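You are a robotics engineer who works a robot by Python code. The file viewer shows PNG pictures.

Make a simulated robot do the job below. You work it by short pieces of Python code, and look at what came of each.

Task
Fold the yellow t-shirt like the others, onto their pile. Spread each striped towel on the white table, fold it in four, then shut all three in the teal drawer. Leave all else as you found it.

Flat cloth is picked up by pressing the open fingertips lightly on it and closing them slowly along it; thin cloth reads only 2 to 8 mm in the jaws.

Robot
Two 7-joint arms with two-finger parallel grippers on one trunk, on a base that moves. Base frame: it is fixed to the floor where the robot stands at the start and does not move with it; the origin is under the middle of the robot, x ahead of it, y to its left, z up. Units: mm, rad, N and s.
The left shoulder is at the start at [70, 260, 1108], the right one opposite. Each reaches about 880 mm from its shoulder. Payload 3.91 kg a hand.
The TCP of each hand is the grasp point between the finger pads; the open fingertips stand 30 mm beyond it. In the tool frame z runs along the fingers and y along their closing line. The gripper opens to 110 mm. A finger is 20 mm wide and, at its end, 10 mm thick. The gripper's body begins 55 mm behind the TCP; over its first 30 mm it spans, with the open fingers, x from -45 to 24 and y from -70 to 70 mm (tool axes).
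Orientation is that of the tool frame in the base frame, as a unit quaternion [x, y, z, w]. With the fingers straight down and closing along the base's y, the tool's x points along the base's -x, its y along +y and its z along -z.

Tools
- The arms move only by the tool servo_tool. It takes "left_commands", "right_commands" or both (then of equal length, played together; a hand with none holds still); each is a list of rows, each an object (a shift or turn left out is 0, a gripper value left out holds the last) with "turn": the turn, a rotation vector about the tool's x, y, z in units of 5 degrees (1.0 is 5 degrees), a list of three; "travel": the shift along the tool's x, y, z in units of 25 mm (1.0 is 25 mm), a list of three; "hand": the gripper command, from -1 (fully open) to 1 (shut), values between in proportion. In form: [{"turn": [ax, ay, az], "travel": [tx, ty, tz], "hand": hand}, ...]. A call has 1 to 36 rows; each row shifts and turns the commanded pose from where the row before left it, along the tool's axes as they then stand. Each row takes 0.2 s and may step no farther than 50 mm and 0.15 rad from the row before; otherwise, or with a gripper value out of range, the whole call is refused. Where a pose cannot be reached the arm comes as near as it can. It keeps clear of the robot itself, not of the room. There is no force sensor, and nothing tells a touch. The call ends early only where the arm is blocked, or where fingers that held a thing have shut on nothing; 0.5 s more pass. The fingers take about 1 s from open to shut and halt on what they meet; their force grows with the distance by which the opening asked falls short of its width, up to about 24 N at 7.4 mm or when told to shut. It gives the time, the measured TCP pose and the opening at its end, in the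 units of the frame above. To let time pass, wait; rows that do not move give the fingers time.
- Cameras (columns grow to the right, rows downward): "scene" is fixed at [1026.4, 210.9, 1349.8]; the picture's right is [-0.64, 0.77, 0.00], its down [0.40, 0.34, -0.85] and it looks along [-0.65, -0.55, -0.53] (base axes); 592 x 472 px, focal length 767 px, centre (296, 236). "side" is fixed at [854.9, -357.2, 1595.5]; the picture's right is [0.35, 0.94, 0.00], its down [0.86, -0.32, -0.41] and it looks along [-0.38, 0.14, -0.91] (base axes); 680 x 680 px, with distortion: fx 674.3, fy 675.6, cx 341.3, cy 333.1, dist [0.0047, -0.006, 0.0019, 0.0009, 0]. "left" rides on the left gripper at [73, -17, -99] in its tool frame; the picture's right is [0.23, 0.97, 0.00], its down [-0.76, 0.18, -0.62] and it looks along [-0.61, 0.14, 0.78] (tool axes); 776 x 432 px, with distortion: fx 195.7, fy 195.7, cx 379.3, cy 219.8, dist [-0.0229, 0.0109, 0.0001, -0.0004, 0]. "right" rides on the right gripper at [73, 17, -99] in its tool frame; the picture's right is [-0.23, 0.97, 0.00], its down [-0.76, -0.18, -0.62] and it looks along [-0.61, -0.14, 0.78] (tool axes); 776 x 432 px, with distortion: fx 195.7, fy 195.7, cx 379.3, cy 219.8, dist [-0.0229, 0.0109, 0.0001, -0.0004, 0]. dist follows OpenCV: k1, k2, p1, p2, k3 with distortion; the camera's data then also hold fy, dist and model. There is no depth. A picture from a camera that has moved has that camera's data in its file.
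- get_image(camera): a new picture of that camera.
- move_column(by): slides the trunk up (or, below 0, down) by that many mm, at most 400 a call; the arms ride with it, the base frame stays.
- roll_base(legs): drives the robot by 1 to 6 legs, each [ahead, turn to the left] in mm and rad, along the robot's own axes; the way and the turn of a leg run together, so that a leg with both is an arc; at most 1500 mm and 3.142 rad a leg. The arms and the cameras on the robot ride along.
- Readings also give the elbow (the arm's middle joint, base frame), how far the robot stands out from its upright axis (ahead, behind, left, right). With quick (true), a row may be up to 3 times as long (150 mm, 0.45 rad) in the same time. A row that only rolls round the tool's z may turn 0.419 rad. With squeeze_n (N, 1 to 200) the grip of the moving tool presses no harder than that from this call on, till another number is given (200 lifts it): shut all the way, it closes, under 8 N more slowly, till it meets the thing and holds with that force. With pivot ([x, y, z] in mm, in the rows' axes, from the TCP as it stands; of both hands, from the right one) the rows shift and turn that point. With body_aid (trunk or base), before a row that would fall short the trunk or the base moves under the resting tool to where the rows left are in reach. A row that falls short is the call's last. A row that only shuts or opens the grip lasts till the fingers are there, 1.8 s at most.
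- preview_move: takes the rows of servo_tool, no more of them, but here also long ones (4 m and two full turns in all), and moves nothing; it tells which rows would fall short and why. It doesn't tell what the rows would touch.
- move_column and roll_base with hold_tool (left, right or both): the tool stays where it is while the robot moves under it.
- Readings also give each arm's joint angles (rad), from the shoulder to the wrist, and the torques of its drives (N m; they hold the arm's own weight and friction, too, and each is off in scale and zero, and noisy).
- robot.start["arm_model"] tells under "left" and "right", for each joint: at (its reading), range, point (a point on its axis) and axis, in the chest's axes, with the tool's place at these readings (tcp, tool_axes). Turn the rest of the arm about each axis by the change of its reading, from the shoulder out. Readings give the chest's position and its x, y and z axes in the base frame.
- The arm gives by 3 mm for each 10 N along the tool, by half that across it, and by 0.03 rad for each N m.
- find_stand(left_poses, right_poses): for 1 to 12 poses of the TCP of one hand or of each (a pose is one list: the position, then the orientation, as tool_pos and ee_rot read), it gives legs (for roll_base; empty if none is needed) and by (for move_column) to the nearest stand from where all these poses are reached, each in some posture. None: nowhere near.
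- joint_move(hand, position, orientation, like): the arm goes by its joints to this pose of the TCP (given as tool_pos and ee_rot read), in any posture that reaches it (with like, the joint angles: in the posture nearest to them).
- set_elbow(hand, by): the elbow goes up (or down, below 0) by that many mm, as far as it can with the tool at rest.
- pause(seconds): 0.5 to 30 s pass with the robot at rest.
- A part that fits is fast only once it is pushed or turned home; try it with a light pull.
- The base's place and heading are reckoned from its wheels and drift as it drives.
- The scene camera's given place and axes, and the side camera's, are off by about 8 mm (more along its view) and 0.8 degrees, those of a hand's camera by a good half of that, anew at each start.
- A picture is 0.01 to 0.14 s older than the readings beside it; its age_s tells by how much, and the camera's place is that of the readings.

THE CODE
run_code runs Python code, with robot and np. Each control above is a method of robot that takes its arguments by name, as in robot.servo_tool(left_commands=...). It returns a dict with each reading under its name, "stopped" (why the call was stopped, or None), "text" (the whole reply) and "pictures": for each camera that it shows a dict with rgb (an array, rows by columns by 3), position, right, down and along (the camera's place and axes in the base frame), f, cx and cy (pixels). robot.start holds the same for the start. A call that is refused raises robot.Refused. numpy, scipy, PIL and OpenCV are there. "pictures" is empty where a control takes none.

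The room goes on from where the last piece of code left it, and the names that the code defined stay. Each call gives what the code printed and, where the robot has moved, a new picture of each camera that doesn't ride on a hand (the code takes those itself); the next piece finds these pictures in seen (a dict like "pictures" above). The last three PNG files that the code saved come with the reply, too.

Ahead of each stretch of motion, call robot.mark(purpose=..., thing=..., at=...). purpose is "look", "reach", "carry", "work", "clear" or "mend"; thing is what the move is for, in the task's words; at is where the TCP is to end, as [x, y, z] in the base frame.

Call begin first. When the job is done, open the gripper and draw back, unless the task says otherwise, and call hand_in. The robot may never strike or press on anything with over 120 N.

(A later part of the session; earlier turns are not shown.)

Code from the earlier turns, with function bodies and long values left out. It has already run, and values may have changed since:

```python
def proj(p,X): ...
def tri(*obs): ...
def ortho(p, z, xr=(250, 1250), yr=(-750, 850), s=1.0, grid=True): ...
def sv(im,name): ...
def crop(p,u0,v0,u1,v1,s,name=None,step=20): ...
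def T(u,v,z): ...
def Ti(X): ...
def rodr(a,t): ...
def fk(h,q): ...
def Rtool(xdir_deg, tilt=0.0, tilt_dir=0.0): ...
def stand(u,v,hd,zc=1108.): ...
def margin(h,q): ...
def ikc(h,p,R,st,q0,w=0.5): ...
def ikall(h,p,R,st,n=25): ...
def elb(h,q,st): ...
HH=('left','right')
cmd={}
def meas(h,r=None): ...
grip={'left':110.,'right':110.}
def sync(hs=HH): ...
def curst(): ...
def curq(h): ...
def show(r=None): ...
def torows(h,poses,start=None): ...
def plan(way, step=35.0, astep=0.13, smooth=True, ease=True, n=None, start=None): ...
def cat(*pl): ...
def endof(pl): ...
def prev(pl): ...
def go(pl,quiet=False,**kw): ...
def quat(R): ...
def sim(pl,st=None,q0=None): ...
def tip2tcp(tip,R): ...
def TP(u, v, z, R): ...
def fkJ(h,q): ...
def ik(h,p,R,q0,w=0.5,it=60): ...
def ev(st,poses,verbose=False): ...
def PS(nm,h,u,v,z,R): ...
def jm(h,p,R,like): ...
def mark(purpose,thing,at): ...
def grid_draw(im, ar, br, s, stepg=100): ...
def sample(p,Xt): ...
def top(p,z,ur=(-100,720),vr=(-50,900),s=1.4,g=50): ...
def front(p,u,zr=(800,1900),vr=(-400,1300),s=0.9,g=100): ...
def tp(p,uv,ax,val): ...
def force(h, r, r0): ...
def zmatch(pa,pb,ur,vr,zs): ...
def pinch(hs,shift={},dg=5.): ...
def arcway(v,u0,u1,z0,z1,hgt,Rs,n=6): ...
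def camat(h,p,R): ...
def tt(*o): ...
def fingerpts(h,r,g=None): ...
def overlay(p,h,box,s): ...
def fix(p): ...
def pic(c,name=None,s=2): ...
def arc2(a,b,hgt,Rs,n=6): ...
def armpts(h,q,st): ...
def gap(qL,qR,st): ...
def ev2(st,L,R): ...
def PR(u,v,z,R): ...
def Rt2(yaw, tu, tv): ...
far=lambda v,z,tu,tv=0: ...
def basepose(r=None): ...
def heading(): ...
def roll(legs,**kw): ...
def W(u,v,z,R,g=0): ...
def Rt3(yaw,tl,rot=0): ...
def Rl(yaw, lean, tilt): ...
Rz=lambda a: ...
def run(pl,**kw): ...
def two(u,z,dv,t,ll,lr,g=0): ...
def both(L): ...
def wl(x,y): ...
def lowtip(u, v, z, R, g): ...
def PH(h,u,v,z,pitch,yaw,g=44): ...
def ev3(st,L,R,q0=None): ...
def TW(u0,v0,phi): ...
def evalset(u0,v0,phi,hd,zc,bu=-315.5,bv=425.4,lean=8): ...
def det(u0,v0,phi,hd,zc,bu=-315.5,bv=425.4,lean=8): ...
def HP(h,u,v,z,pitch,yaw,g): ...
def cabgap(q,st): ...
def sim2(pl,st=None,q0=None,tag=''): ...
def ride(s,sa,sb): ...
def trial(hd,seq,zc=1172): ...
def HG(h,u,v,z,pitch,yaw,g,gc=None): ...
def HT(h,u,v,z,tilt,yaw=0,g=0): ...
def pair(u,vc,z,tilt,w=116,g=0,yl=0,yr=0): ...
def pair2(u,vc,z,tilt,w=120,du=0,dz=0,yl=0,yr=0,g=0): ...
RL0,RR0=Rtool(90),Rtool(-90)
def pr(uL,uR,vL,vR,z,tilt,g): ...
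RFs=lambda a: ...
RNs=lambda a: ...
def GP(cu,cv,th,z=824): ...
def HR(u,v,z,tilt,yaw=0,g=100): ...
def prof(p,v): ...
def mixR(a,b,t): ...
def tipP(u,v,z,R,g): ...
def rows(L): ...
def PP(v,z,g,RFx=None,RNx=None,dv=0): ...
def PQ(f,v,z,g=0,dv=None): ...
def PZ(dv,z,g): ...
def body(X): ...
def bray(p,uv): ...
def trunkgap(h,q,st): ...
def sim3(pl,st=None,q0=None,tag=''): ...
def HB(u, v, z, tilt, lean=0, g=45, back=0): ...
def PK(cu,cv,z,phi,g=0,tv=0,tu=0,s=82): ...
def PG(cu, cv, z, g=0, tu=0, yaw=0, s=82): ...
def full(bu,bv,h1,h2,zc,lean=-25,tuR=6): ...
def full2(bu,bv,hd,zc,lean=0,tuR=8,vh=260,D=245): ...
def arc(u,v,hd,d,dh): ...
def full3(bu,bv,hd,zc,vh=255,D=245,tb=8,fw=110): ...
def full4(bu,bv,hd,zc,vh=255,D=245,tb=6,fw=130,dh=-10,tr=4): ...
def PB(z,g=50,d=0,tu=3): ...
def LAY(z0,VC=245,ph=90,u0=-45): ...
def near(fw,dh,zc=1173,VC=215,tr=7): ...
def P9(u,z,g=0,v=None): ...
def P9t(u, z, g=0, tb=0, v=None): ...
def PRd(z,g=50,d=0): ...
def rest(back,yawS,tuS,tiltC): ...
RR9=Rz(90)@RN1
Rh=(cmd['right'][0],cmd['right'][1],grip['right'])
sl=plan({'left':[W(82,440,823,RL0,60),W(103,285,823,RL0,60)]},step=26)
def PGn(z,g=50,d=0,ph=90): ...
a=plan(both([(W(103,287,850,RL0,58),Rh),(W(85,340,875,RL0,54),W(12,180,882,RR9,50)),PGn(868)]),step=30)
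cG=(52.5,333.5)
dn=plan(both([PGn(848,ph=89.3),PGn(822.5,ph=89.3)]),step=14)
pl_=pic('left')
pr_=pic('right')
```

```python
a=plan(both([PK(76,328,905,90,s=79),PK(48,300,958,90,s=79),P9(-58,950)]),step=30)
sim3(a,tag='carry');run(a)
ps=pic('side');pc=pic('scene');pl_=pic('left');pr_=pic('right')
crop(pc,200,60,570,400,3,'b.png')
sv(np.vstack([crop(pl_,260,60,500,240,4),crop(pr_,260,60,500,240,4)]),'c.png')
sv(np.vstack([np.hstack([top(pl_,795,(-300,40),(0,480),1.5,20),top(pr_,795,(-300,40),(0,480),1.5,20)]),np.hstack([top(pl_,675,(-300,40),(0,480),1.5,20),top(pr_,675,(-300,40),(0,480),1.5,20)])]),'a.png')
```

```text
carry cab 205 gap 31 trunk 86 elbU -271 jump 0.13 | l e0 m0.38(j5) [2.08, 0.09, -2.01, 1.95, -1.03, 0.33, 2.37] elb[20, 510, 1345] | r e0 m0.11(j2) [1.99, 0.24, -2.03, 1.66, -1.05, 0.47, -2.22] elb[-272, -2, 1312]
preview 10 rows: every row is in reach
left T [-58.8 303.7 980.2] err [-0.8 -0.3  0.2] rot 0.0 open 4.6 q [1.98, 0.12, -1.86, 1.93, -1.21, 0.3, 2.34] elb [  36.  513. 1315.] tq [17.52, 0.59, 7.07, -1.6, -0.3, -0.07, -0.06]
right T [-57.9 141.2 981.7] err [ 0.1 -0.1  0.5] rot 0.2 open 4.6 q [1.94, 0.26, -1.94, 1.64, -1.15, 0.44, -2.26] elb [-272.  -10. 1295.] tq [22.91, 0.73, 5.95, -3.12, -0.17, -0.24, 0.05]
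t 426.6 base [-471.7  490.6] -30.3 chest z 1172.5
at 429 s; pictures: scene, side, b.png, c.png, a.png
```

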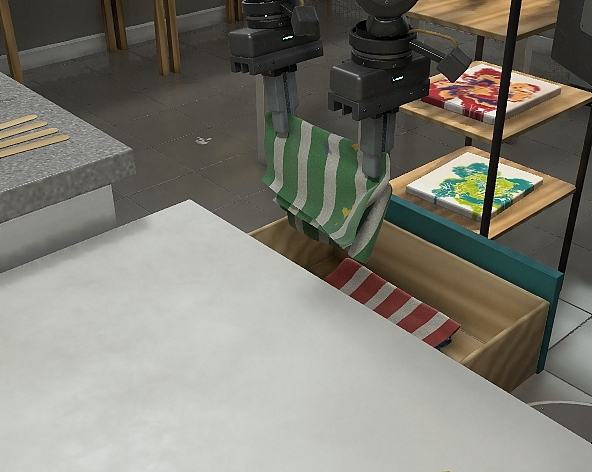

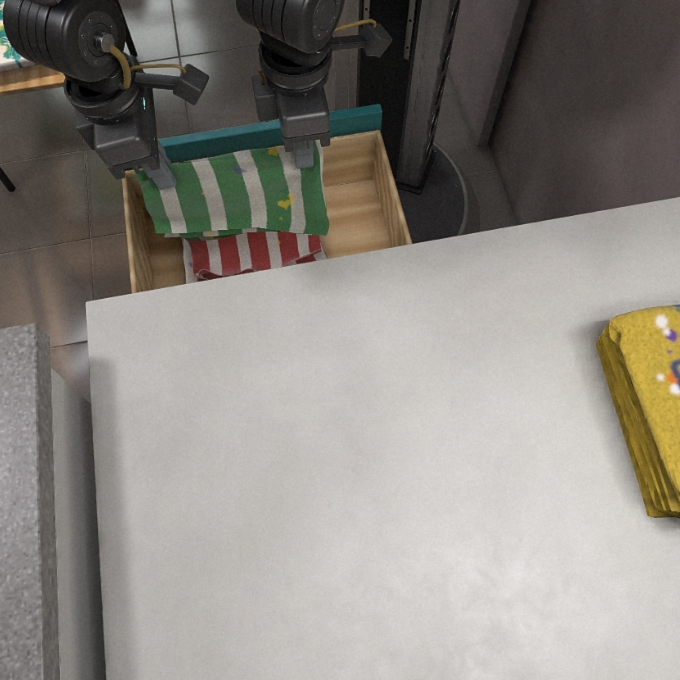

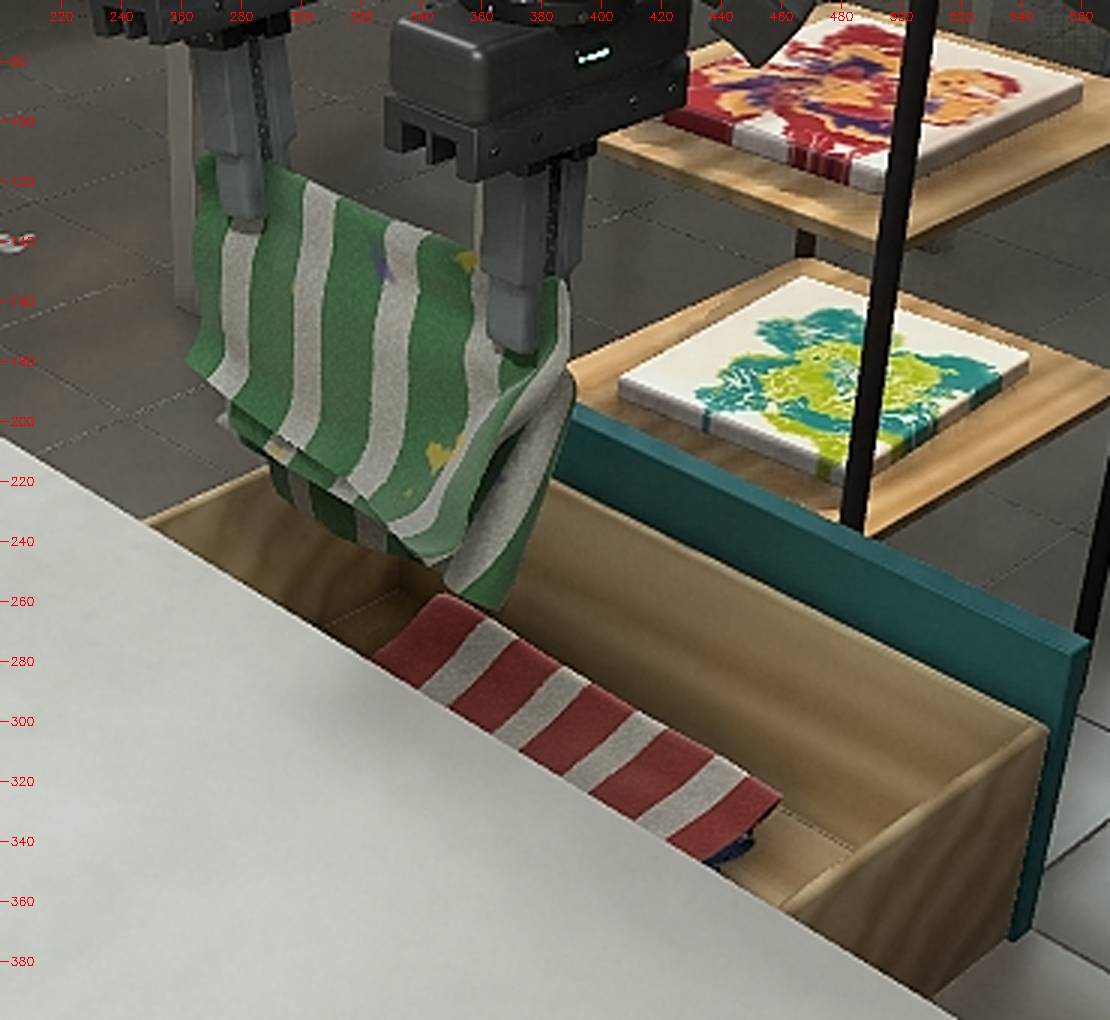

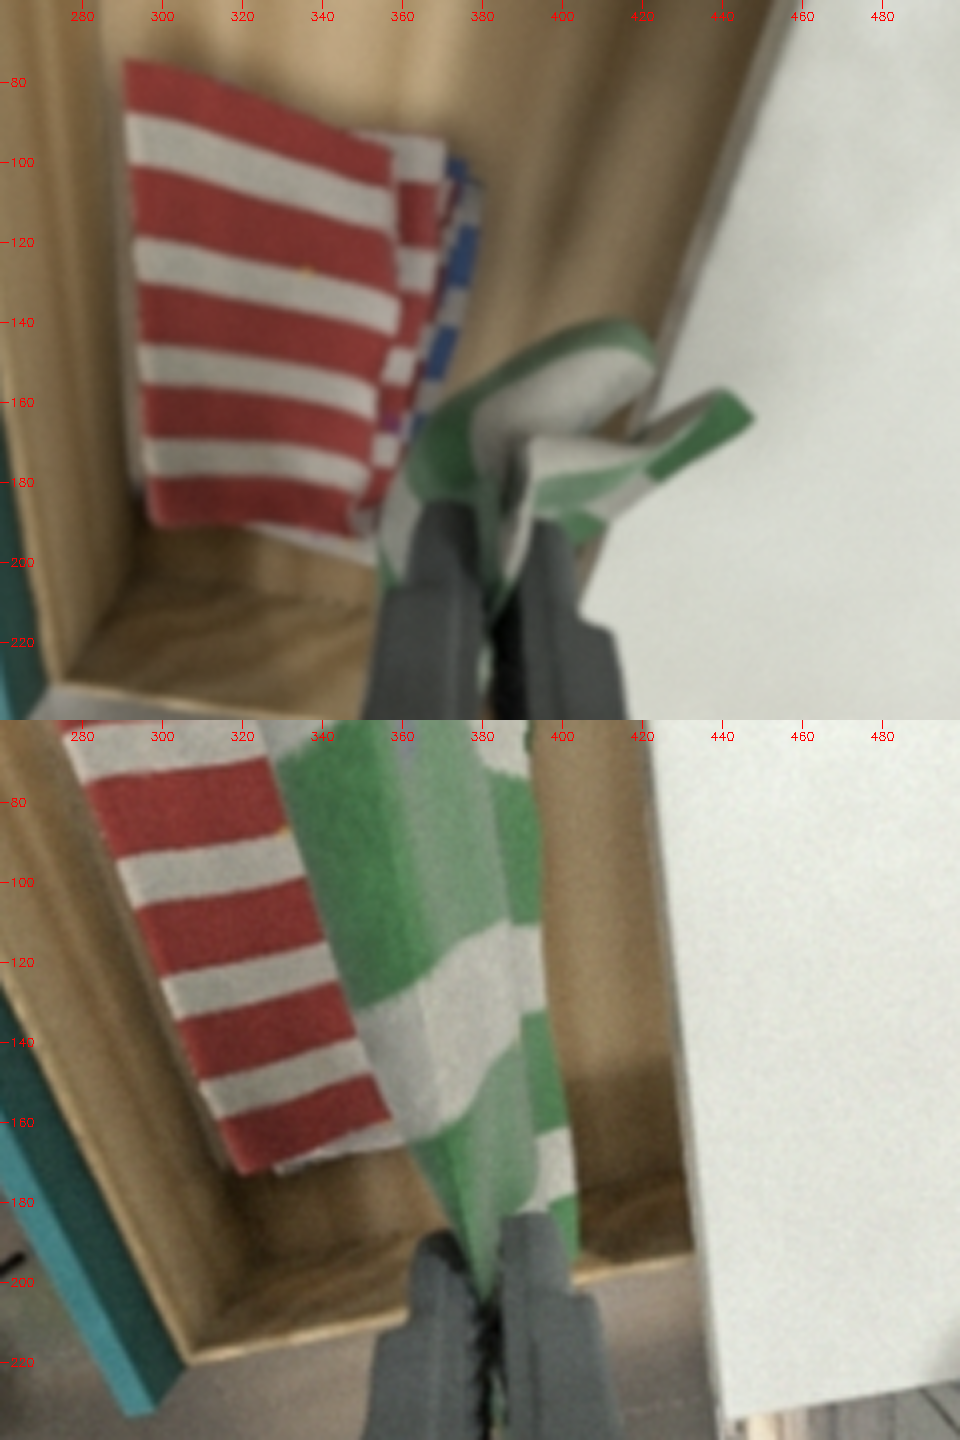

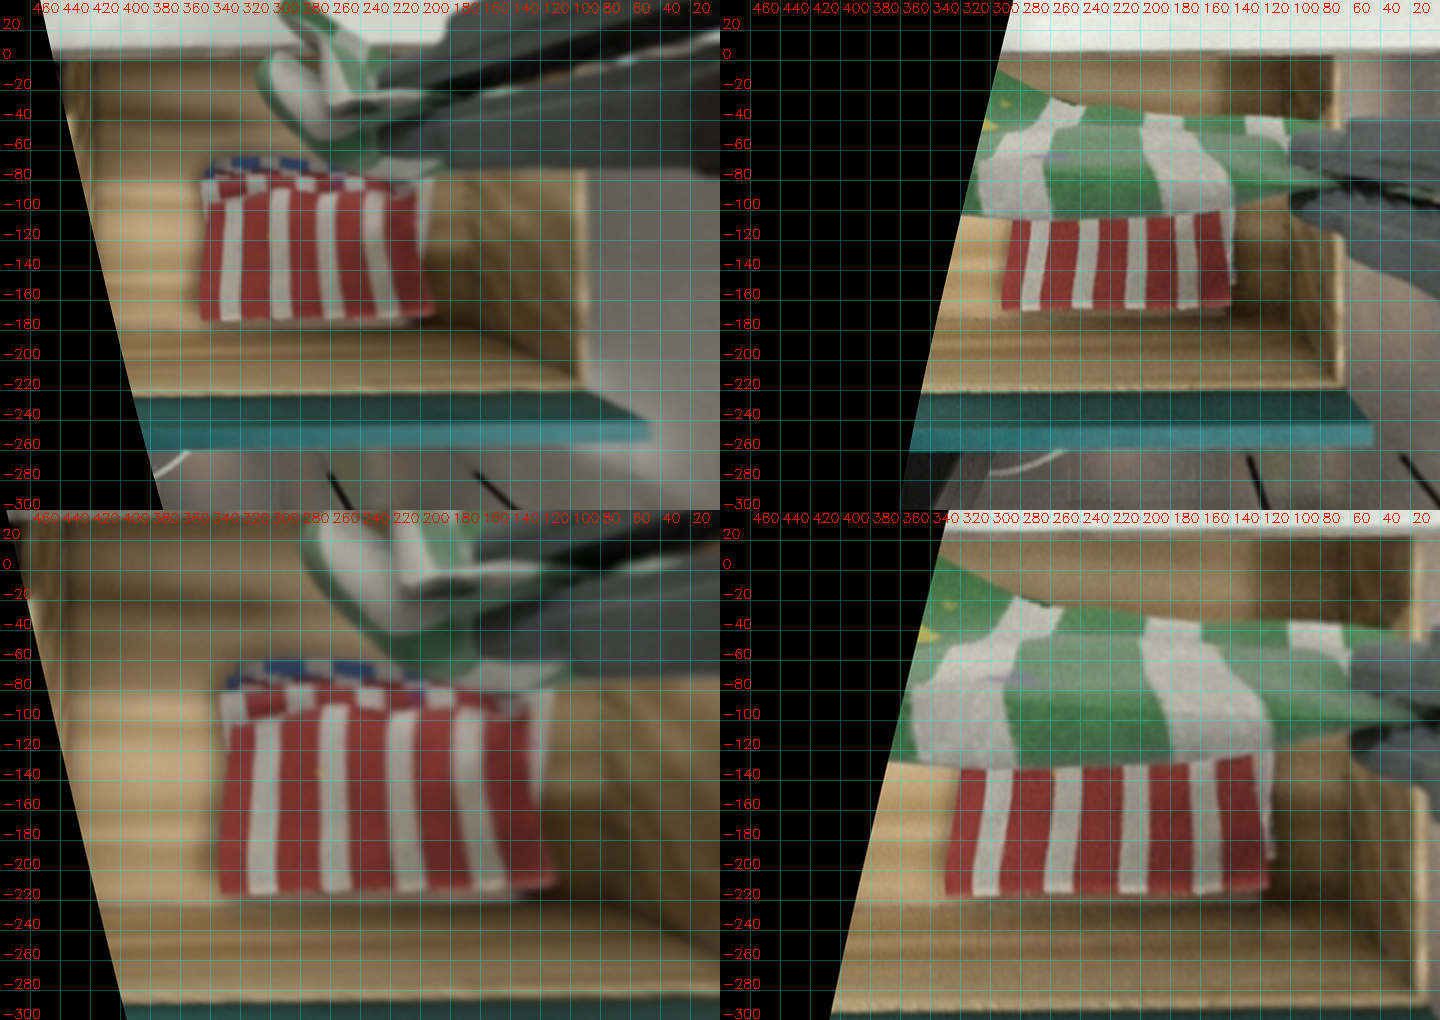

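```python
VC=226
b=plan(both([P9t(-72,900),P9t(-66,845),P9t(-57,800),P9t(-66,778),P9t(-100,752),P9t(-138,729,0,1),P9t(-171,714,0,3)]),step=26)
sim3(b,tag='lay');run(b)
ps=pic('side');pc=pic('scene');pl_=pic('left');pr_=pic('right')
sv(np.vstack([crop(pl_,290,90,560,290,3.6),crop(pr_,290,40,560,240,3.6)]),'b.png')
sv(np.hstack([top(pl_,678,(-240,20),(80,380),2.4,20),top(pr_,678,(-240,20),(80,380),2.4,20)]),'c.png')
crop(pc,290,220,500,390,4.5,'a.png')
```

```text
lay cab 204 gap 31 trunk 108 elbU -281 jump 0.15 | l e0 m0.30(j2) [1.46, -0.1, -2.08, 1.83, -1.07, -0.2, 2.44] elb[10, 432, 1116] | r e0 m0.40(j3) [1.53, 0.35, -2.16, 1.82, -0.9, -0.04, -2.26] elb[-281, -47, 1140]
preview 13 rows: every row is in reach
left T [-169.9  304.5  744.3] err [-0.5 -0.5  0.3] rot 0.2 open 4.6 q [1.47, -0.11, -2.08, 1.83, -1.07, -0.19, 2.44] elb [   8.  430. 1117.] tq [17.34, -2.99, 6.67, 2.09, -0.21, 0.11, -0.09]
right T [-170.   142.4  745.6] err [-0.5  0.1  0.4] rot 0.3 open 4.6 q [1.51, 0.37, -2.11, 1.82, -0.94, -0.06, -2.26] elb [-287.  -51. 1132.] tq [21.64, -0.52, 6.21, 0.32, -0.13, -0.05, 0.1]
t 431.8 base [-471.7  490.6] -30.3 chest z 1171.0
at 432 s; pictures: scene, side, b.png, c.png, a.png
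```

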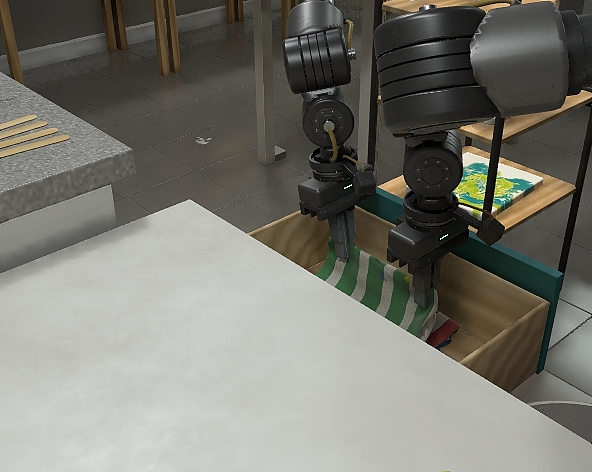

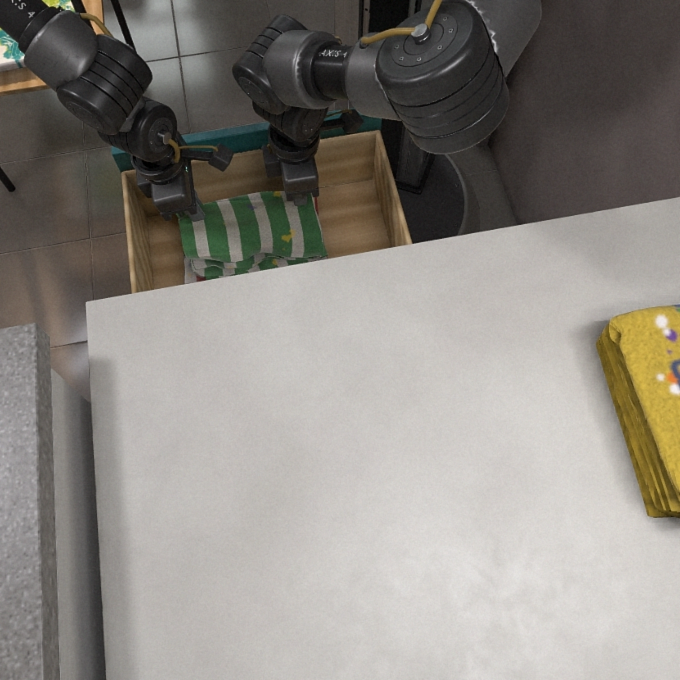

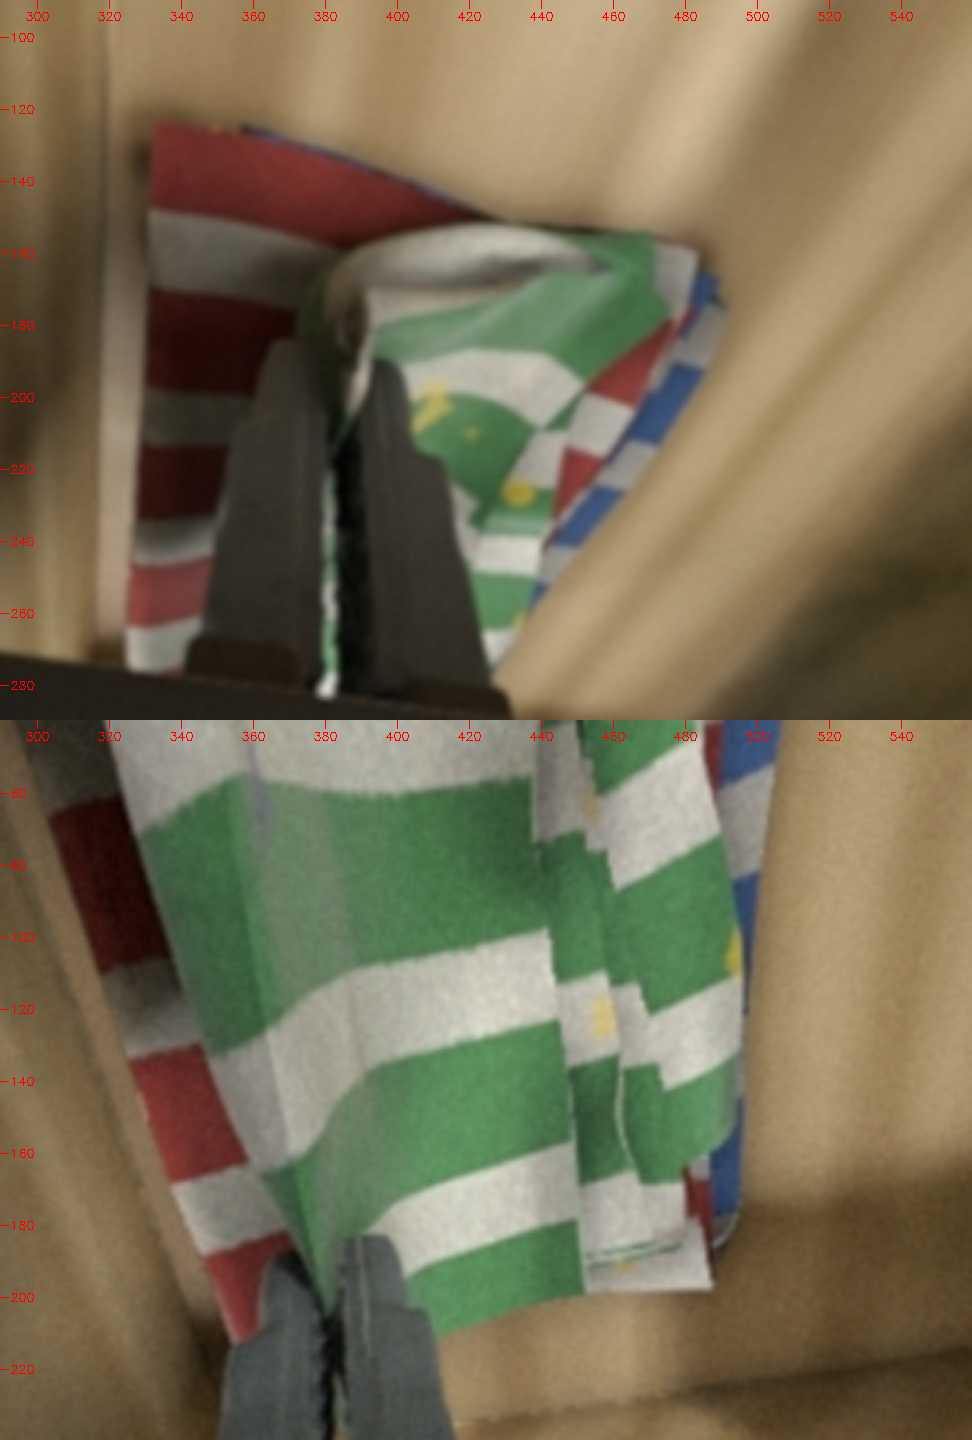

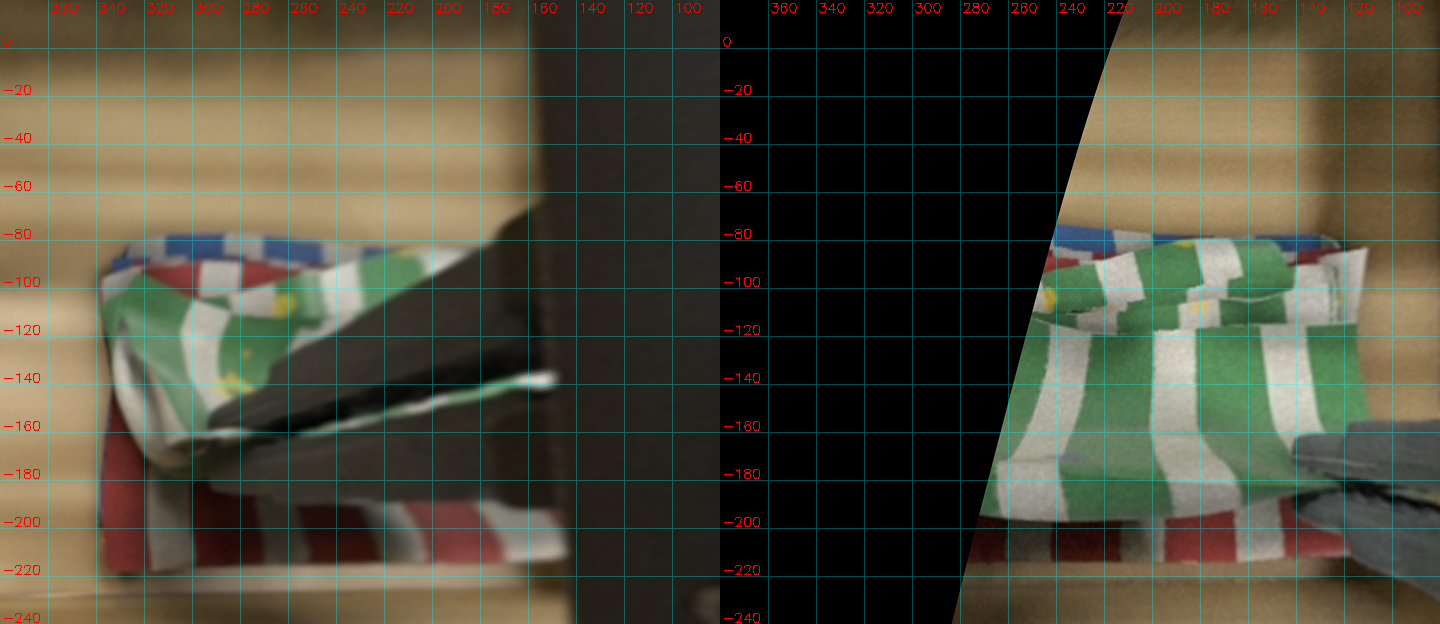

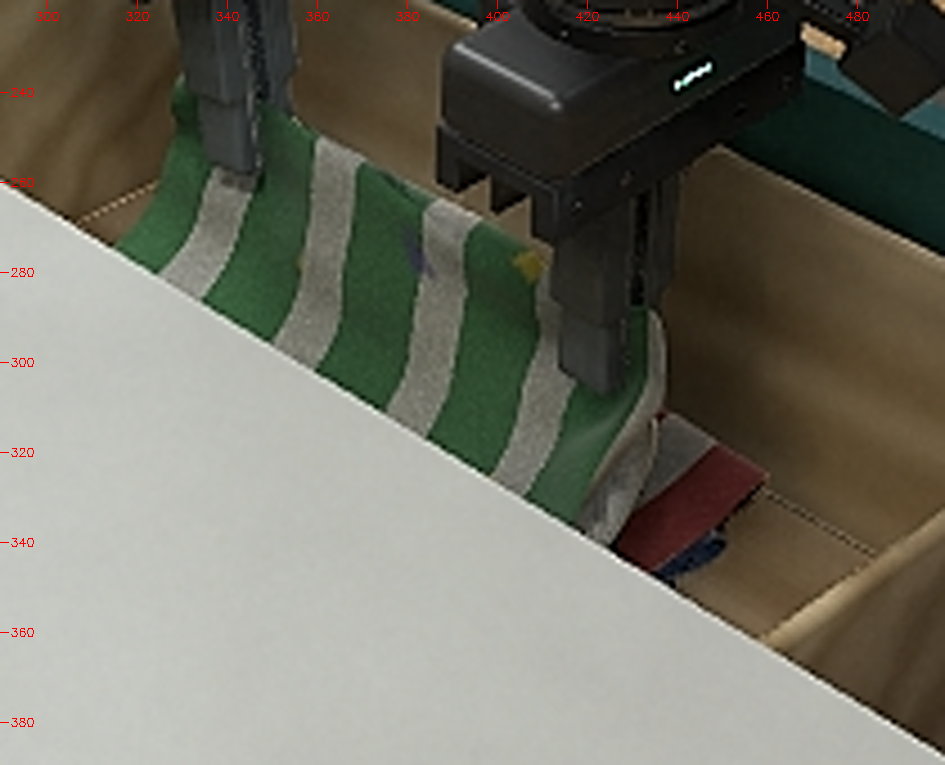

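```python
mark('clear','green striped towel',P9(-150,815)[0][0])
p2=both([P9t(-173,707,0,4),P9t(-175,701,0,6),P9t(-178,699,14,8),P9t(-184,698,32,11),P9t(-188,698,46,13),P9t(-189,699,46,14),P9t(-189,709,46,14)])
p3=plan(both([P9t(-186,750,48,8),P9t(-160,818,50,1)]),start=endof(p2),step=30)
sim3(cat(p2,p3));run(cat(p2,p3))
ps=pic('side');pc=pic('scene');pl_=pic('left');pr_=pic('right')
sv(np.vstack([crop(pl_,290,60,540,260,3.8),crop(pr_,290,40,540,240,3.8)]),'b.png')
sv(np.hstack([top(pl_,685,(-250,20),(80,380),2.4,20),top(pr_,685,(-250,20),(80,380),2.4,20)]),'c.png')
sv(np.vstack([crop(pc,290,230,490,370,5),crop(ps,160,170,360,290,5)]),'a.png')
```

```text
cab 204 gap 31 trunk 108 elbU -297 jump 0.11 | l e0 m0.31(j2) [1.73, -0.1, -1.98, 2.02, -1.1, -0.03, 2.61] elb[12, 433, 1218] | r e0 m0.42(j5) [1.71, 0.41, -2.02, 1.98, -1.04, 0.06, -2.14] elb[-297, -61, 1207]
preview 12 rows: every row is in reach
left T [-159.3  305.   848.3] err [0.1 0.  0.3] rot 0.3 open 49.5 q [1.69, -0.08, -1.94, 2.02, -1.16, -0.04, 2.6] elb [  16.  437. 1206.] tq [16.48, -1.26, 7.52, 0.11, 0.02, -0.05, -0.14]
right T [-159.4  141.7  849.7] err [ 0.1 -0.6  0.5] rot 0.3 open 48.5 q [1.7, 0.42, -2.0, 1.98, -1.05, 0.06, -2.14] elb [-300.  -63. 1204.] tq [20.64, 0.15, 6.31, 0.6, 0.3, -0.15, 0.16]
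t 435.0 base [-471.8  490.6] -30.3 chest z 1171.2
at 435 s; pictures: scene, side, b.png, c.png, a.png
```

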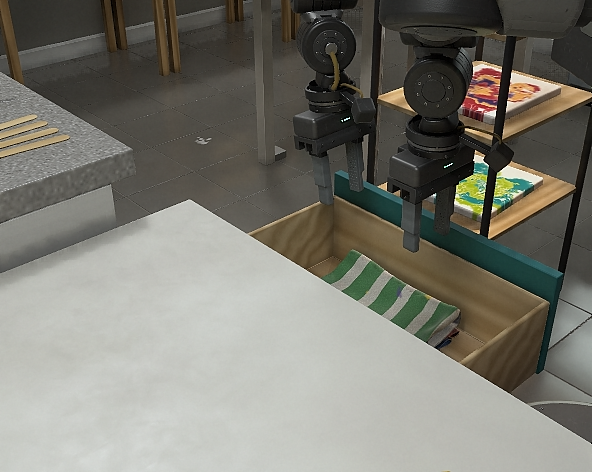

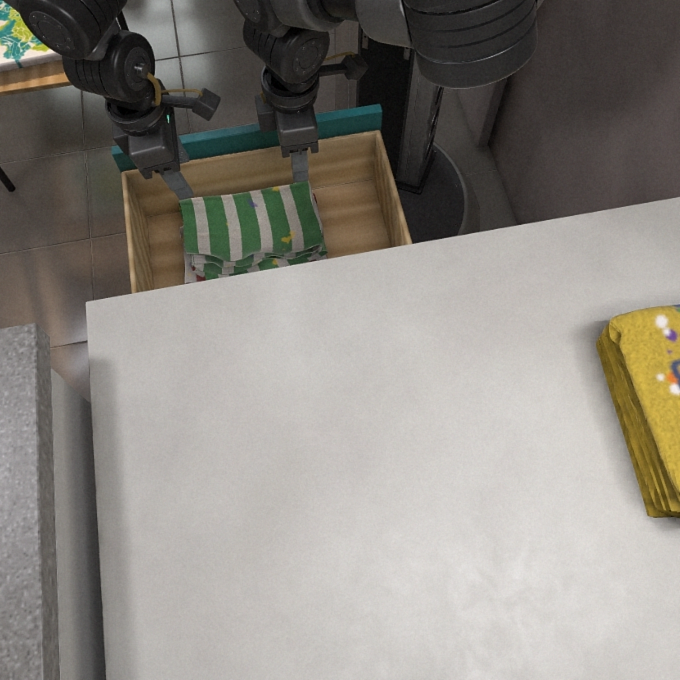

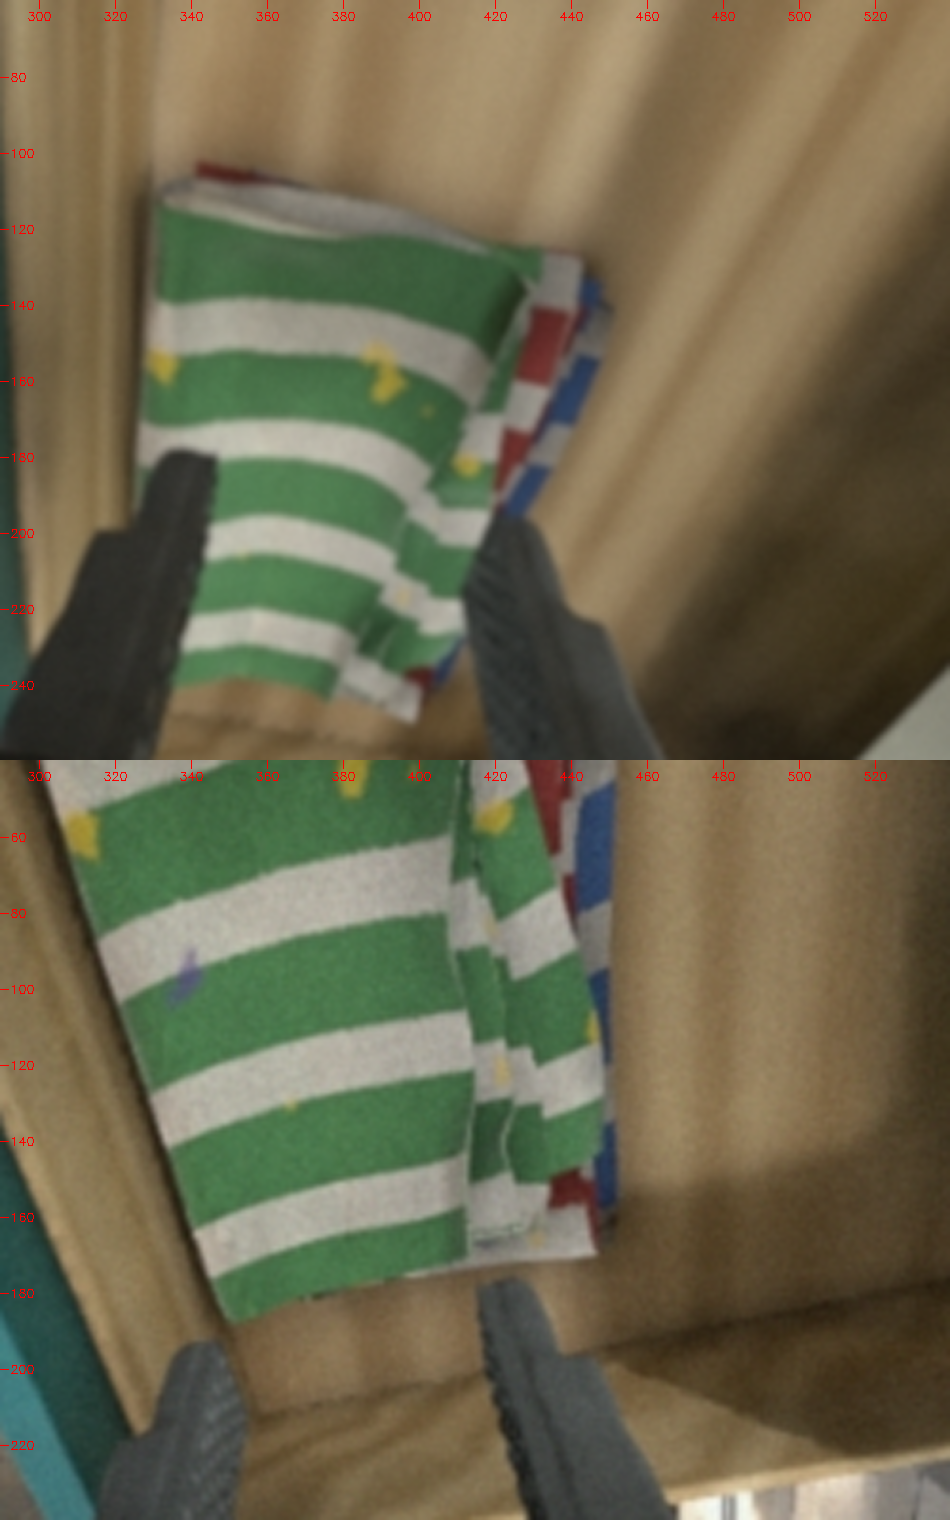

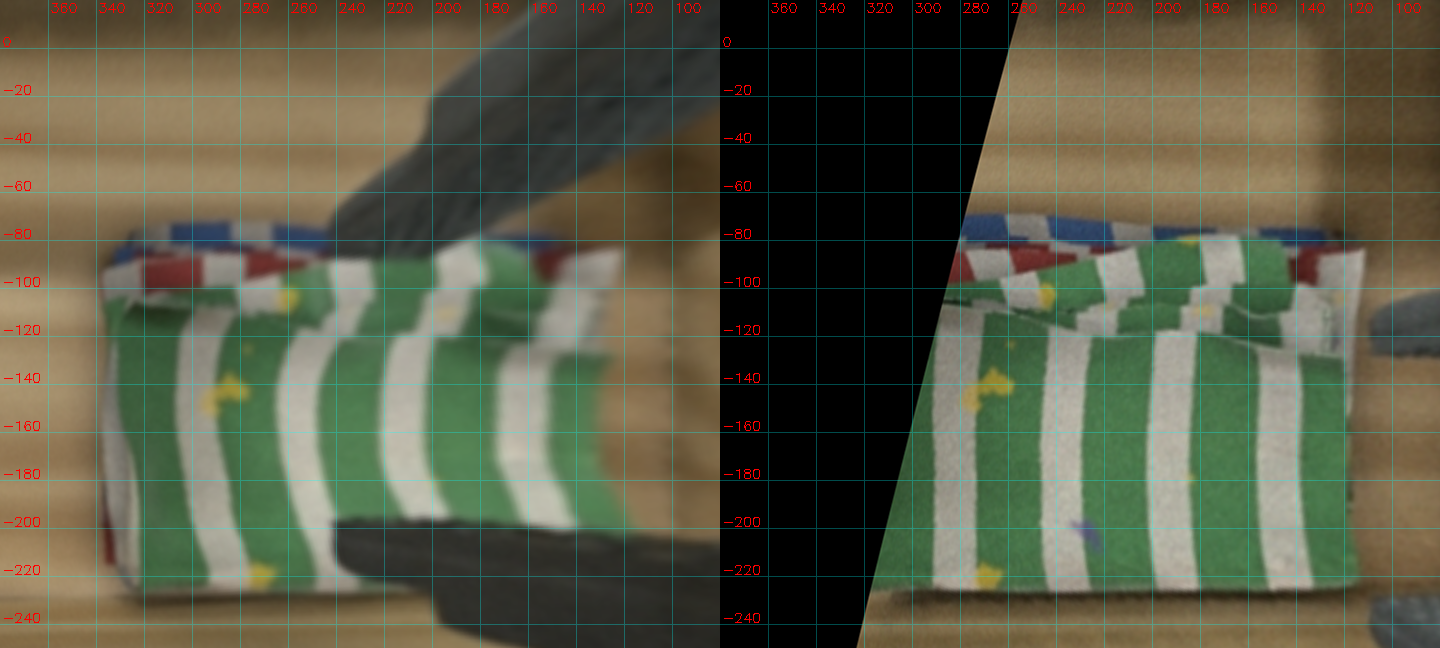

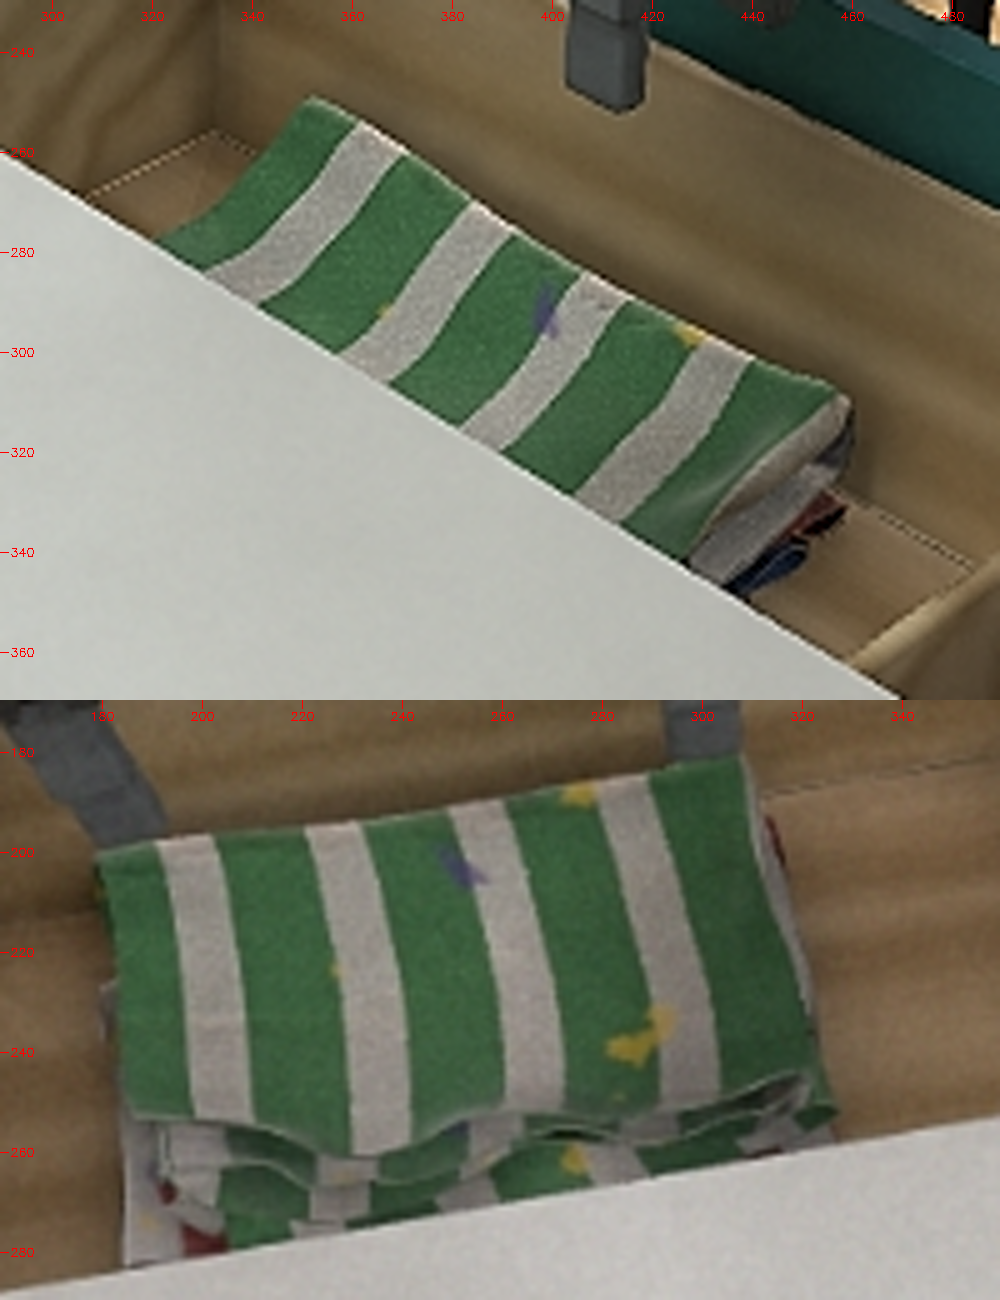

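```python
crop(ps,170,225,260,290,11,'a.png',step=10)
crop(pr_,385,100,465,185,11,'b.png',step=10)
crop(pl_,360,110,460,255,7,'c.png',step=10)
```

```text
at 435 s; pictures: a.png, b.png, c.png
```

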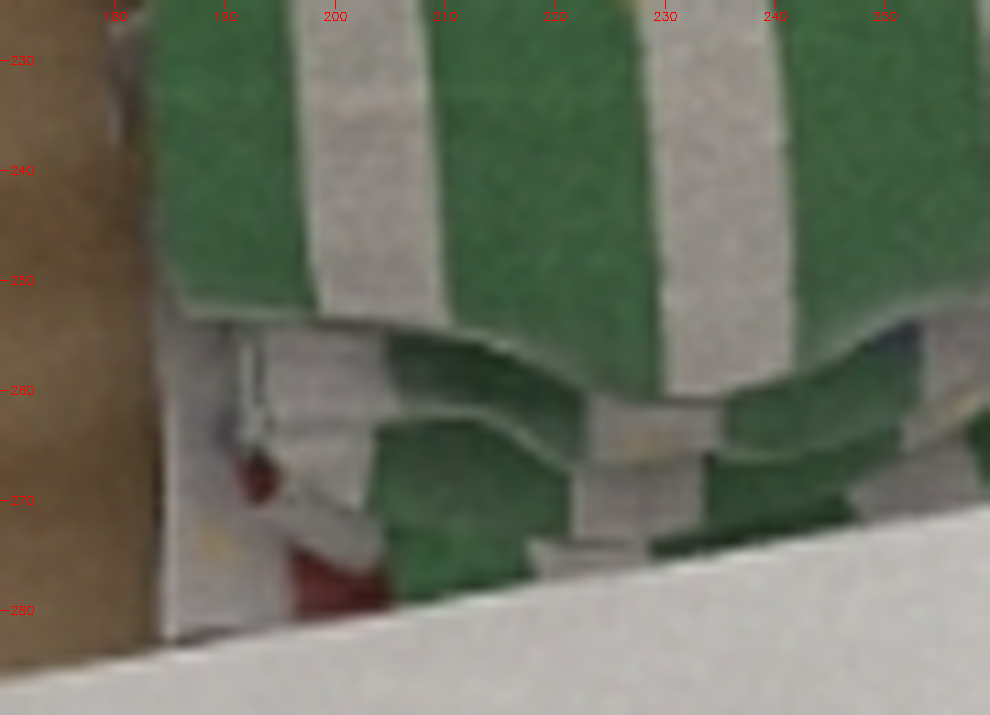

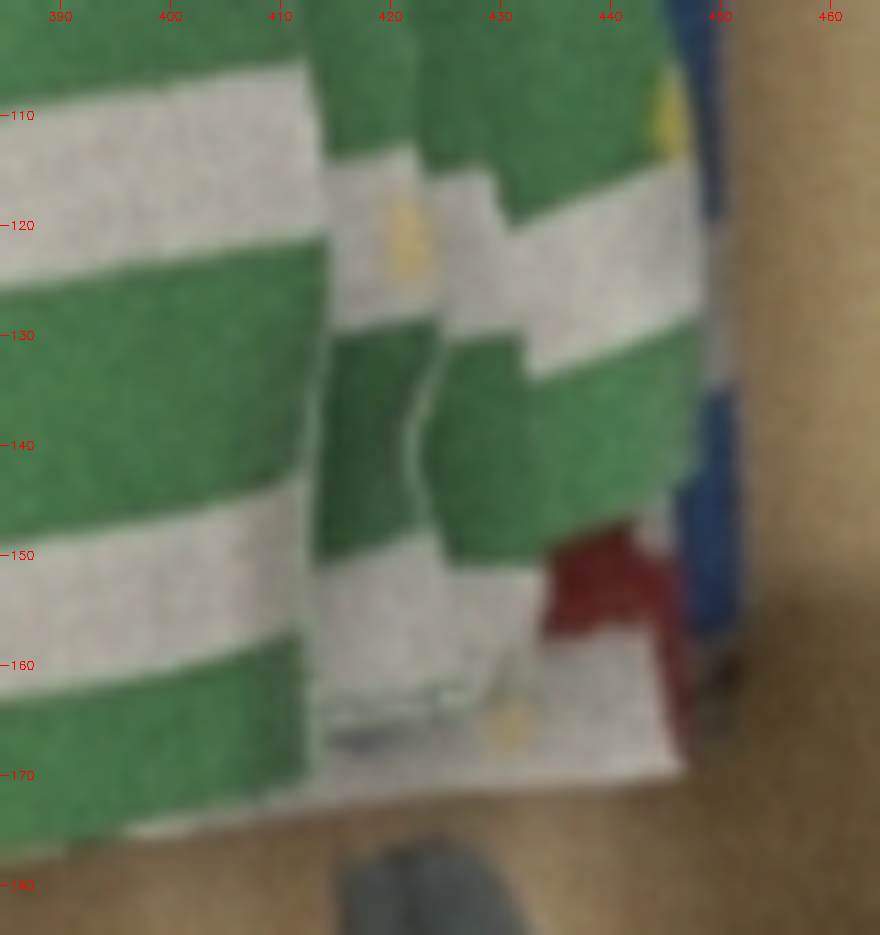

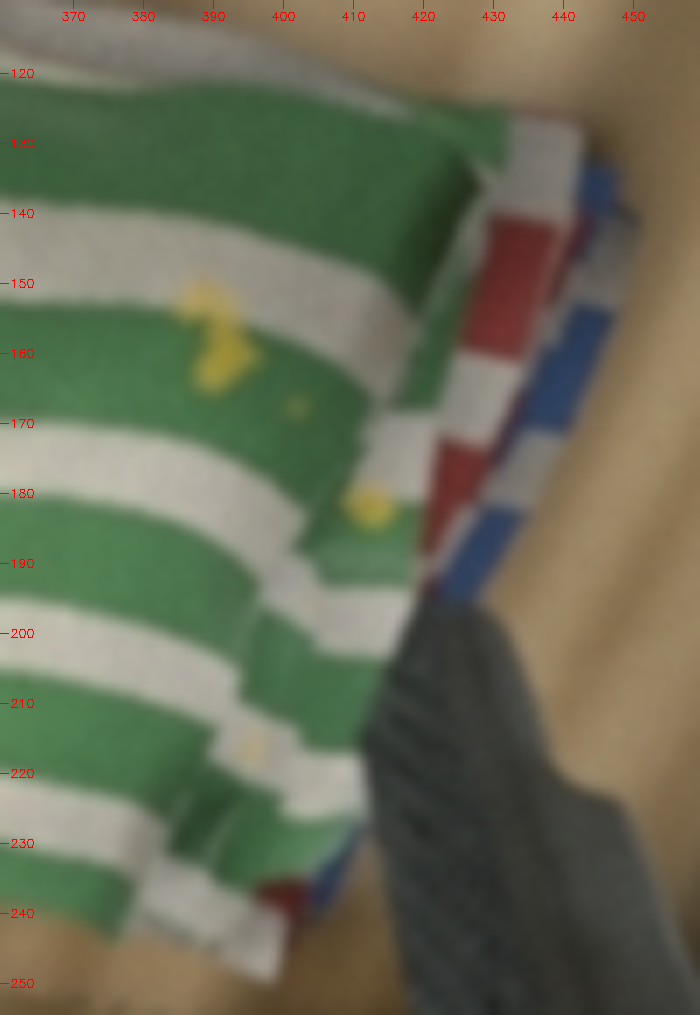

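```python
def t3(*o):
    X,e=tri(*o);return Ti(X).round(0).tolist(),e
print('c1',t3((ps,(186,253)),(pr_,(413,170)),(pl_,(377,243))))
print('c2',t3((ps,(193,263)),(pr_,(425,163))))
print('c3',t3((ps,(195,270)),(pr_,(433,161))))
print('c4',t3((pr_,(446.5,143)),(pl_,(404,235))))
print('top edge v160',t3((ps,(210,254)),(pr_,(413,143)),(pl_,(383,225))))
print('top edge v180',t3((ps,(230,260.5)),(pr_,(414,121)),(pl_,(390,213))))
print('top edge v200',t3((ps,(242,258.5)),(pr_,(412.5,105)),(pl_,(393,205))))
print('bottom edge',t3((pr_,(448,128.5)),(pl_,(411,225))))
print('spot1',t3((ps,(226.5,223)),(pr_,(366,130.5)),(pc,(366.5,292))))
print('spot2',t3((ps,(285,239)),(pl_,(390,161))))
print('purple',t3((ps,(251,203)),(pr_,(338.5,97)),(pc,(398.5,292))))
print('spine spot',t3((ps,(275,188)),(pr_,(311,59)),(pc,(427,296.5))))
print('spine R',t3((ps,(179,200)),(pr_,(351,187)),(pc,(351,249))))
print('left lip',t3((ps,(321,244)),(pl_,(428,135))))
```

```text
c1 ([-129.0, 120.0, 684.0], [7.5, 1.2, 6.3])
c2 ([-112.0, 126.0, 689.0], [2.2, 2.2])
c3 ([-101.0, 126.0, 686.0], [1.4, 1.4])
c4 ([-78.0, 143.0, 666.0], [0.7, 0.7])
top edge v160 ([-125.0, 155.0, 674.0], [7.7, 3.0, 7.0])
top edge v180 ([-118.0, 181.0, 664.0], [3.4, 1.4, 3.4])
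top edge v200 ([-117.0, 200.0, 665.0], [2.8, 1.5, 2.9])
bottom edge ([-70.0, 159.0, 653.0], [1.0, 1.0])
spot1 ([-186.0, 183.0, 661.0], [7.0, 2.8, 4.7])
spot2 ([-142.0, 273.0, 663.0], [1.9, 1.9])
purple ([-207.0, 228.0, 675.0], [6.5, 2.6, 4.3])
spine spot ([-224.0, 270.0, 681.0], [6.4, 2.0, 4.6])
spine R ([-221.0, 116.0, 692.0], [8.3, 2.4, 6.6])
left lip ([-108.0, 325.0, 687.0], [0.9, 0.9])
at 435 s; pictures: none, as the robot has not moved
```

```python
PRa1,PLa1=pr_,pl_
for nm,a_,b_ in [('L1 v137',(412.5,157),(380,233.5)),('L1 v155',(413,143),(383,225)),('L1 v183',(414,121),(390,213)),('L2 v150',(423.5,148),(389,233)),('L2 v180',(424.5,128.5),(395.5,221)),('L3 v150',(434,151),(396,236)),('L3 v178',(432.5,130),(400,223)),('L4',(448,128.5),(411,225)),('spot',(366,130.5),(355.5,205.5)),('red corner',(446.5,170),(399,250))]:
    print(nm,t3((pr_,a_),(pl_,b_)))
print(Ti(pr_['position']).round(),Ti(pl_['position']).round())
```

```text
L1 v137 ([-124.0, 134.0, 665.0], [1.3, 1.3])
L1 v155 ([-121.0, 152.0, 660.0], [0.1, 0.1])
L1 v183 ([-116.0, 179.0, 656.0], [0.2, 0.2])
L2 v150 ([-109.0, 144.0, 670.0], [0.5, 0.5])
L2 v180 ([-103.0, 167.0, 661.0], [0.9, 0.9])
L3 v150 ([-93.0, 136.0, 665.0], [1.3, 1.3])
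L3 v178 ([-92.0, 163.0, 658.0], [0.5, 0.5])
L4 ([-70.0, 159.0, 653.0], [1.0, 1.0])
spot ([-180.0, 183.0, 661.0], [2.5, 2.5])
red corner ([-79.0, 107.0, 672.0], [1.5, 1.5])
[-143.  200.  957.] [-175.  377.  939.]
at 435 s; pictures: none, as the robot has not moved
```

```python
RU=Rt2(90,0,0)
mark('mend','green striped towel: top layers short of the lower ones',TP(-126,153,668,RU))
Lp=W(50,470,930,Rt2(60,0,0),50)
a=plan(both([(W(-110,350,880,Rt2(85,0,0),50),W(-138,151,775,mixR(cmd['right'][1],RU,0.5),44)),(Lp,W(-126,153,708,RU,40))]),step=34)
sim3(a);run(a)
pr_=pic('right');ps=pic('side')
crop(pr_,300,60,520,270,4.5,'b.png',step=10)
sv(top(pr_,684,(-240,-40),(90,280),4,10),'c.png')
crop(ps,140,150,360,300,4.5,'a.png')
```

```text
cab 198 gap 36 trunk 111 elbU -291 jump 0.19 | l e0 m0.28(j4) [2.11, 0.57, -2.18, 2.13, -1.09, 0.22, 1.48] elb[73, 686, 1325] | r e0 m0.41(j5) [1.51, 0.2, -2.13, 1.71, -1.01, -0.14, -2.19] elb[-243, -5, 1131]
preview 10 rows: every row is in reach
left T [ 49.7 469.8 960.6] err [-0.3 -0.2  0.6] rot 0.3 open 49.5 q [2.0, 0.62, -2.0, 2.12, -1.25, 0.2, 1.47] elb [  85.  694. 1294.] tq [17.11, -4.67, 7.45, -0.78, -0.21, -0.22, -0.06]
right T [-126.1  152.9  737.9] err [-0.1 -0.1 -0.1] rot 0.2 open 41.4 q [1.51, 0.21, -2.13, 1.71, -1.0, -0.14, -2.2] elb [-244.   -5. 1132.] tq [22.11, -0.56, 5.63, 0.85, 0.07, -0.21, 0.11]
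t 437.6 base [-471.7  490.6] -30.3 chest z 1172.3
at 438 s; pictures: scene, side, b.png, c.png, a.png
```

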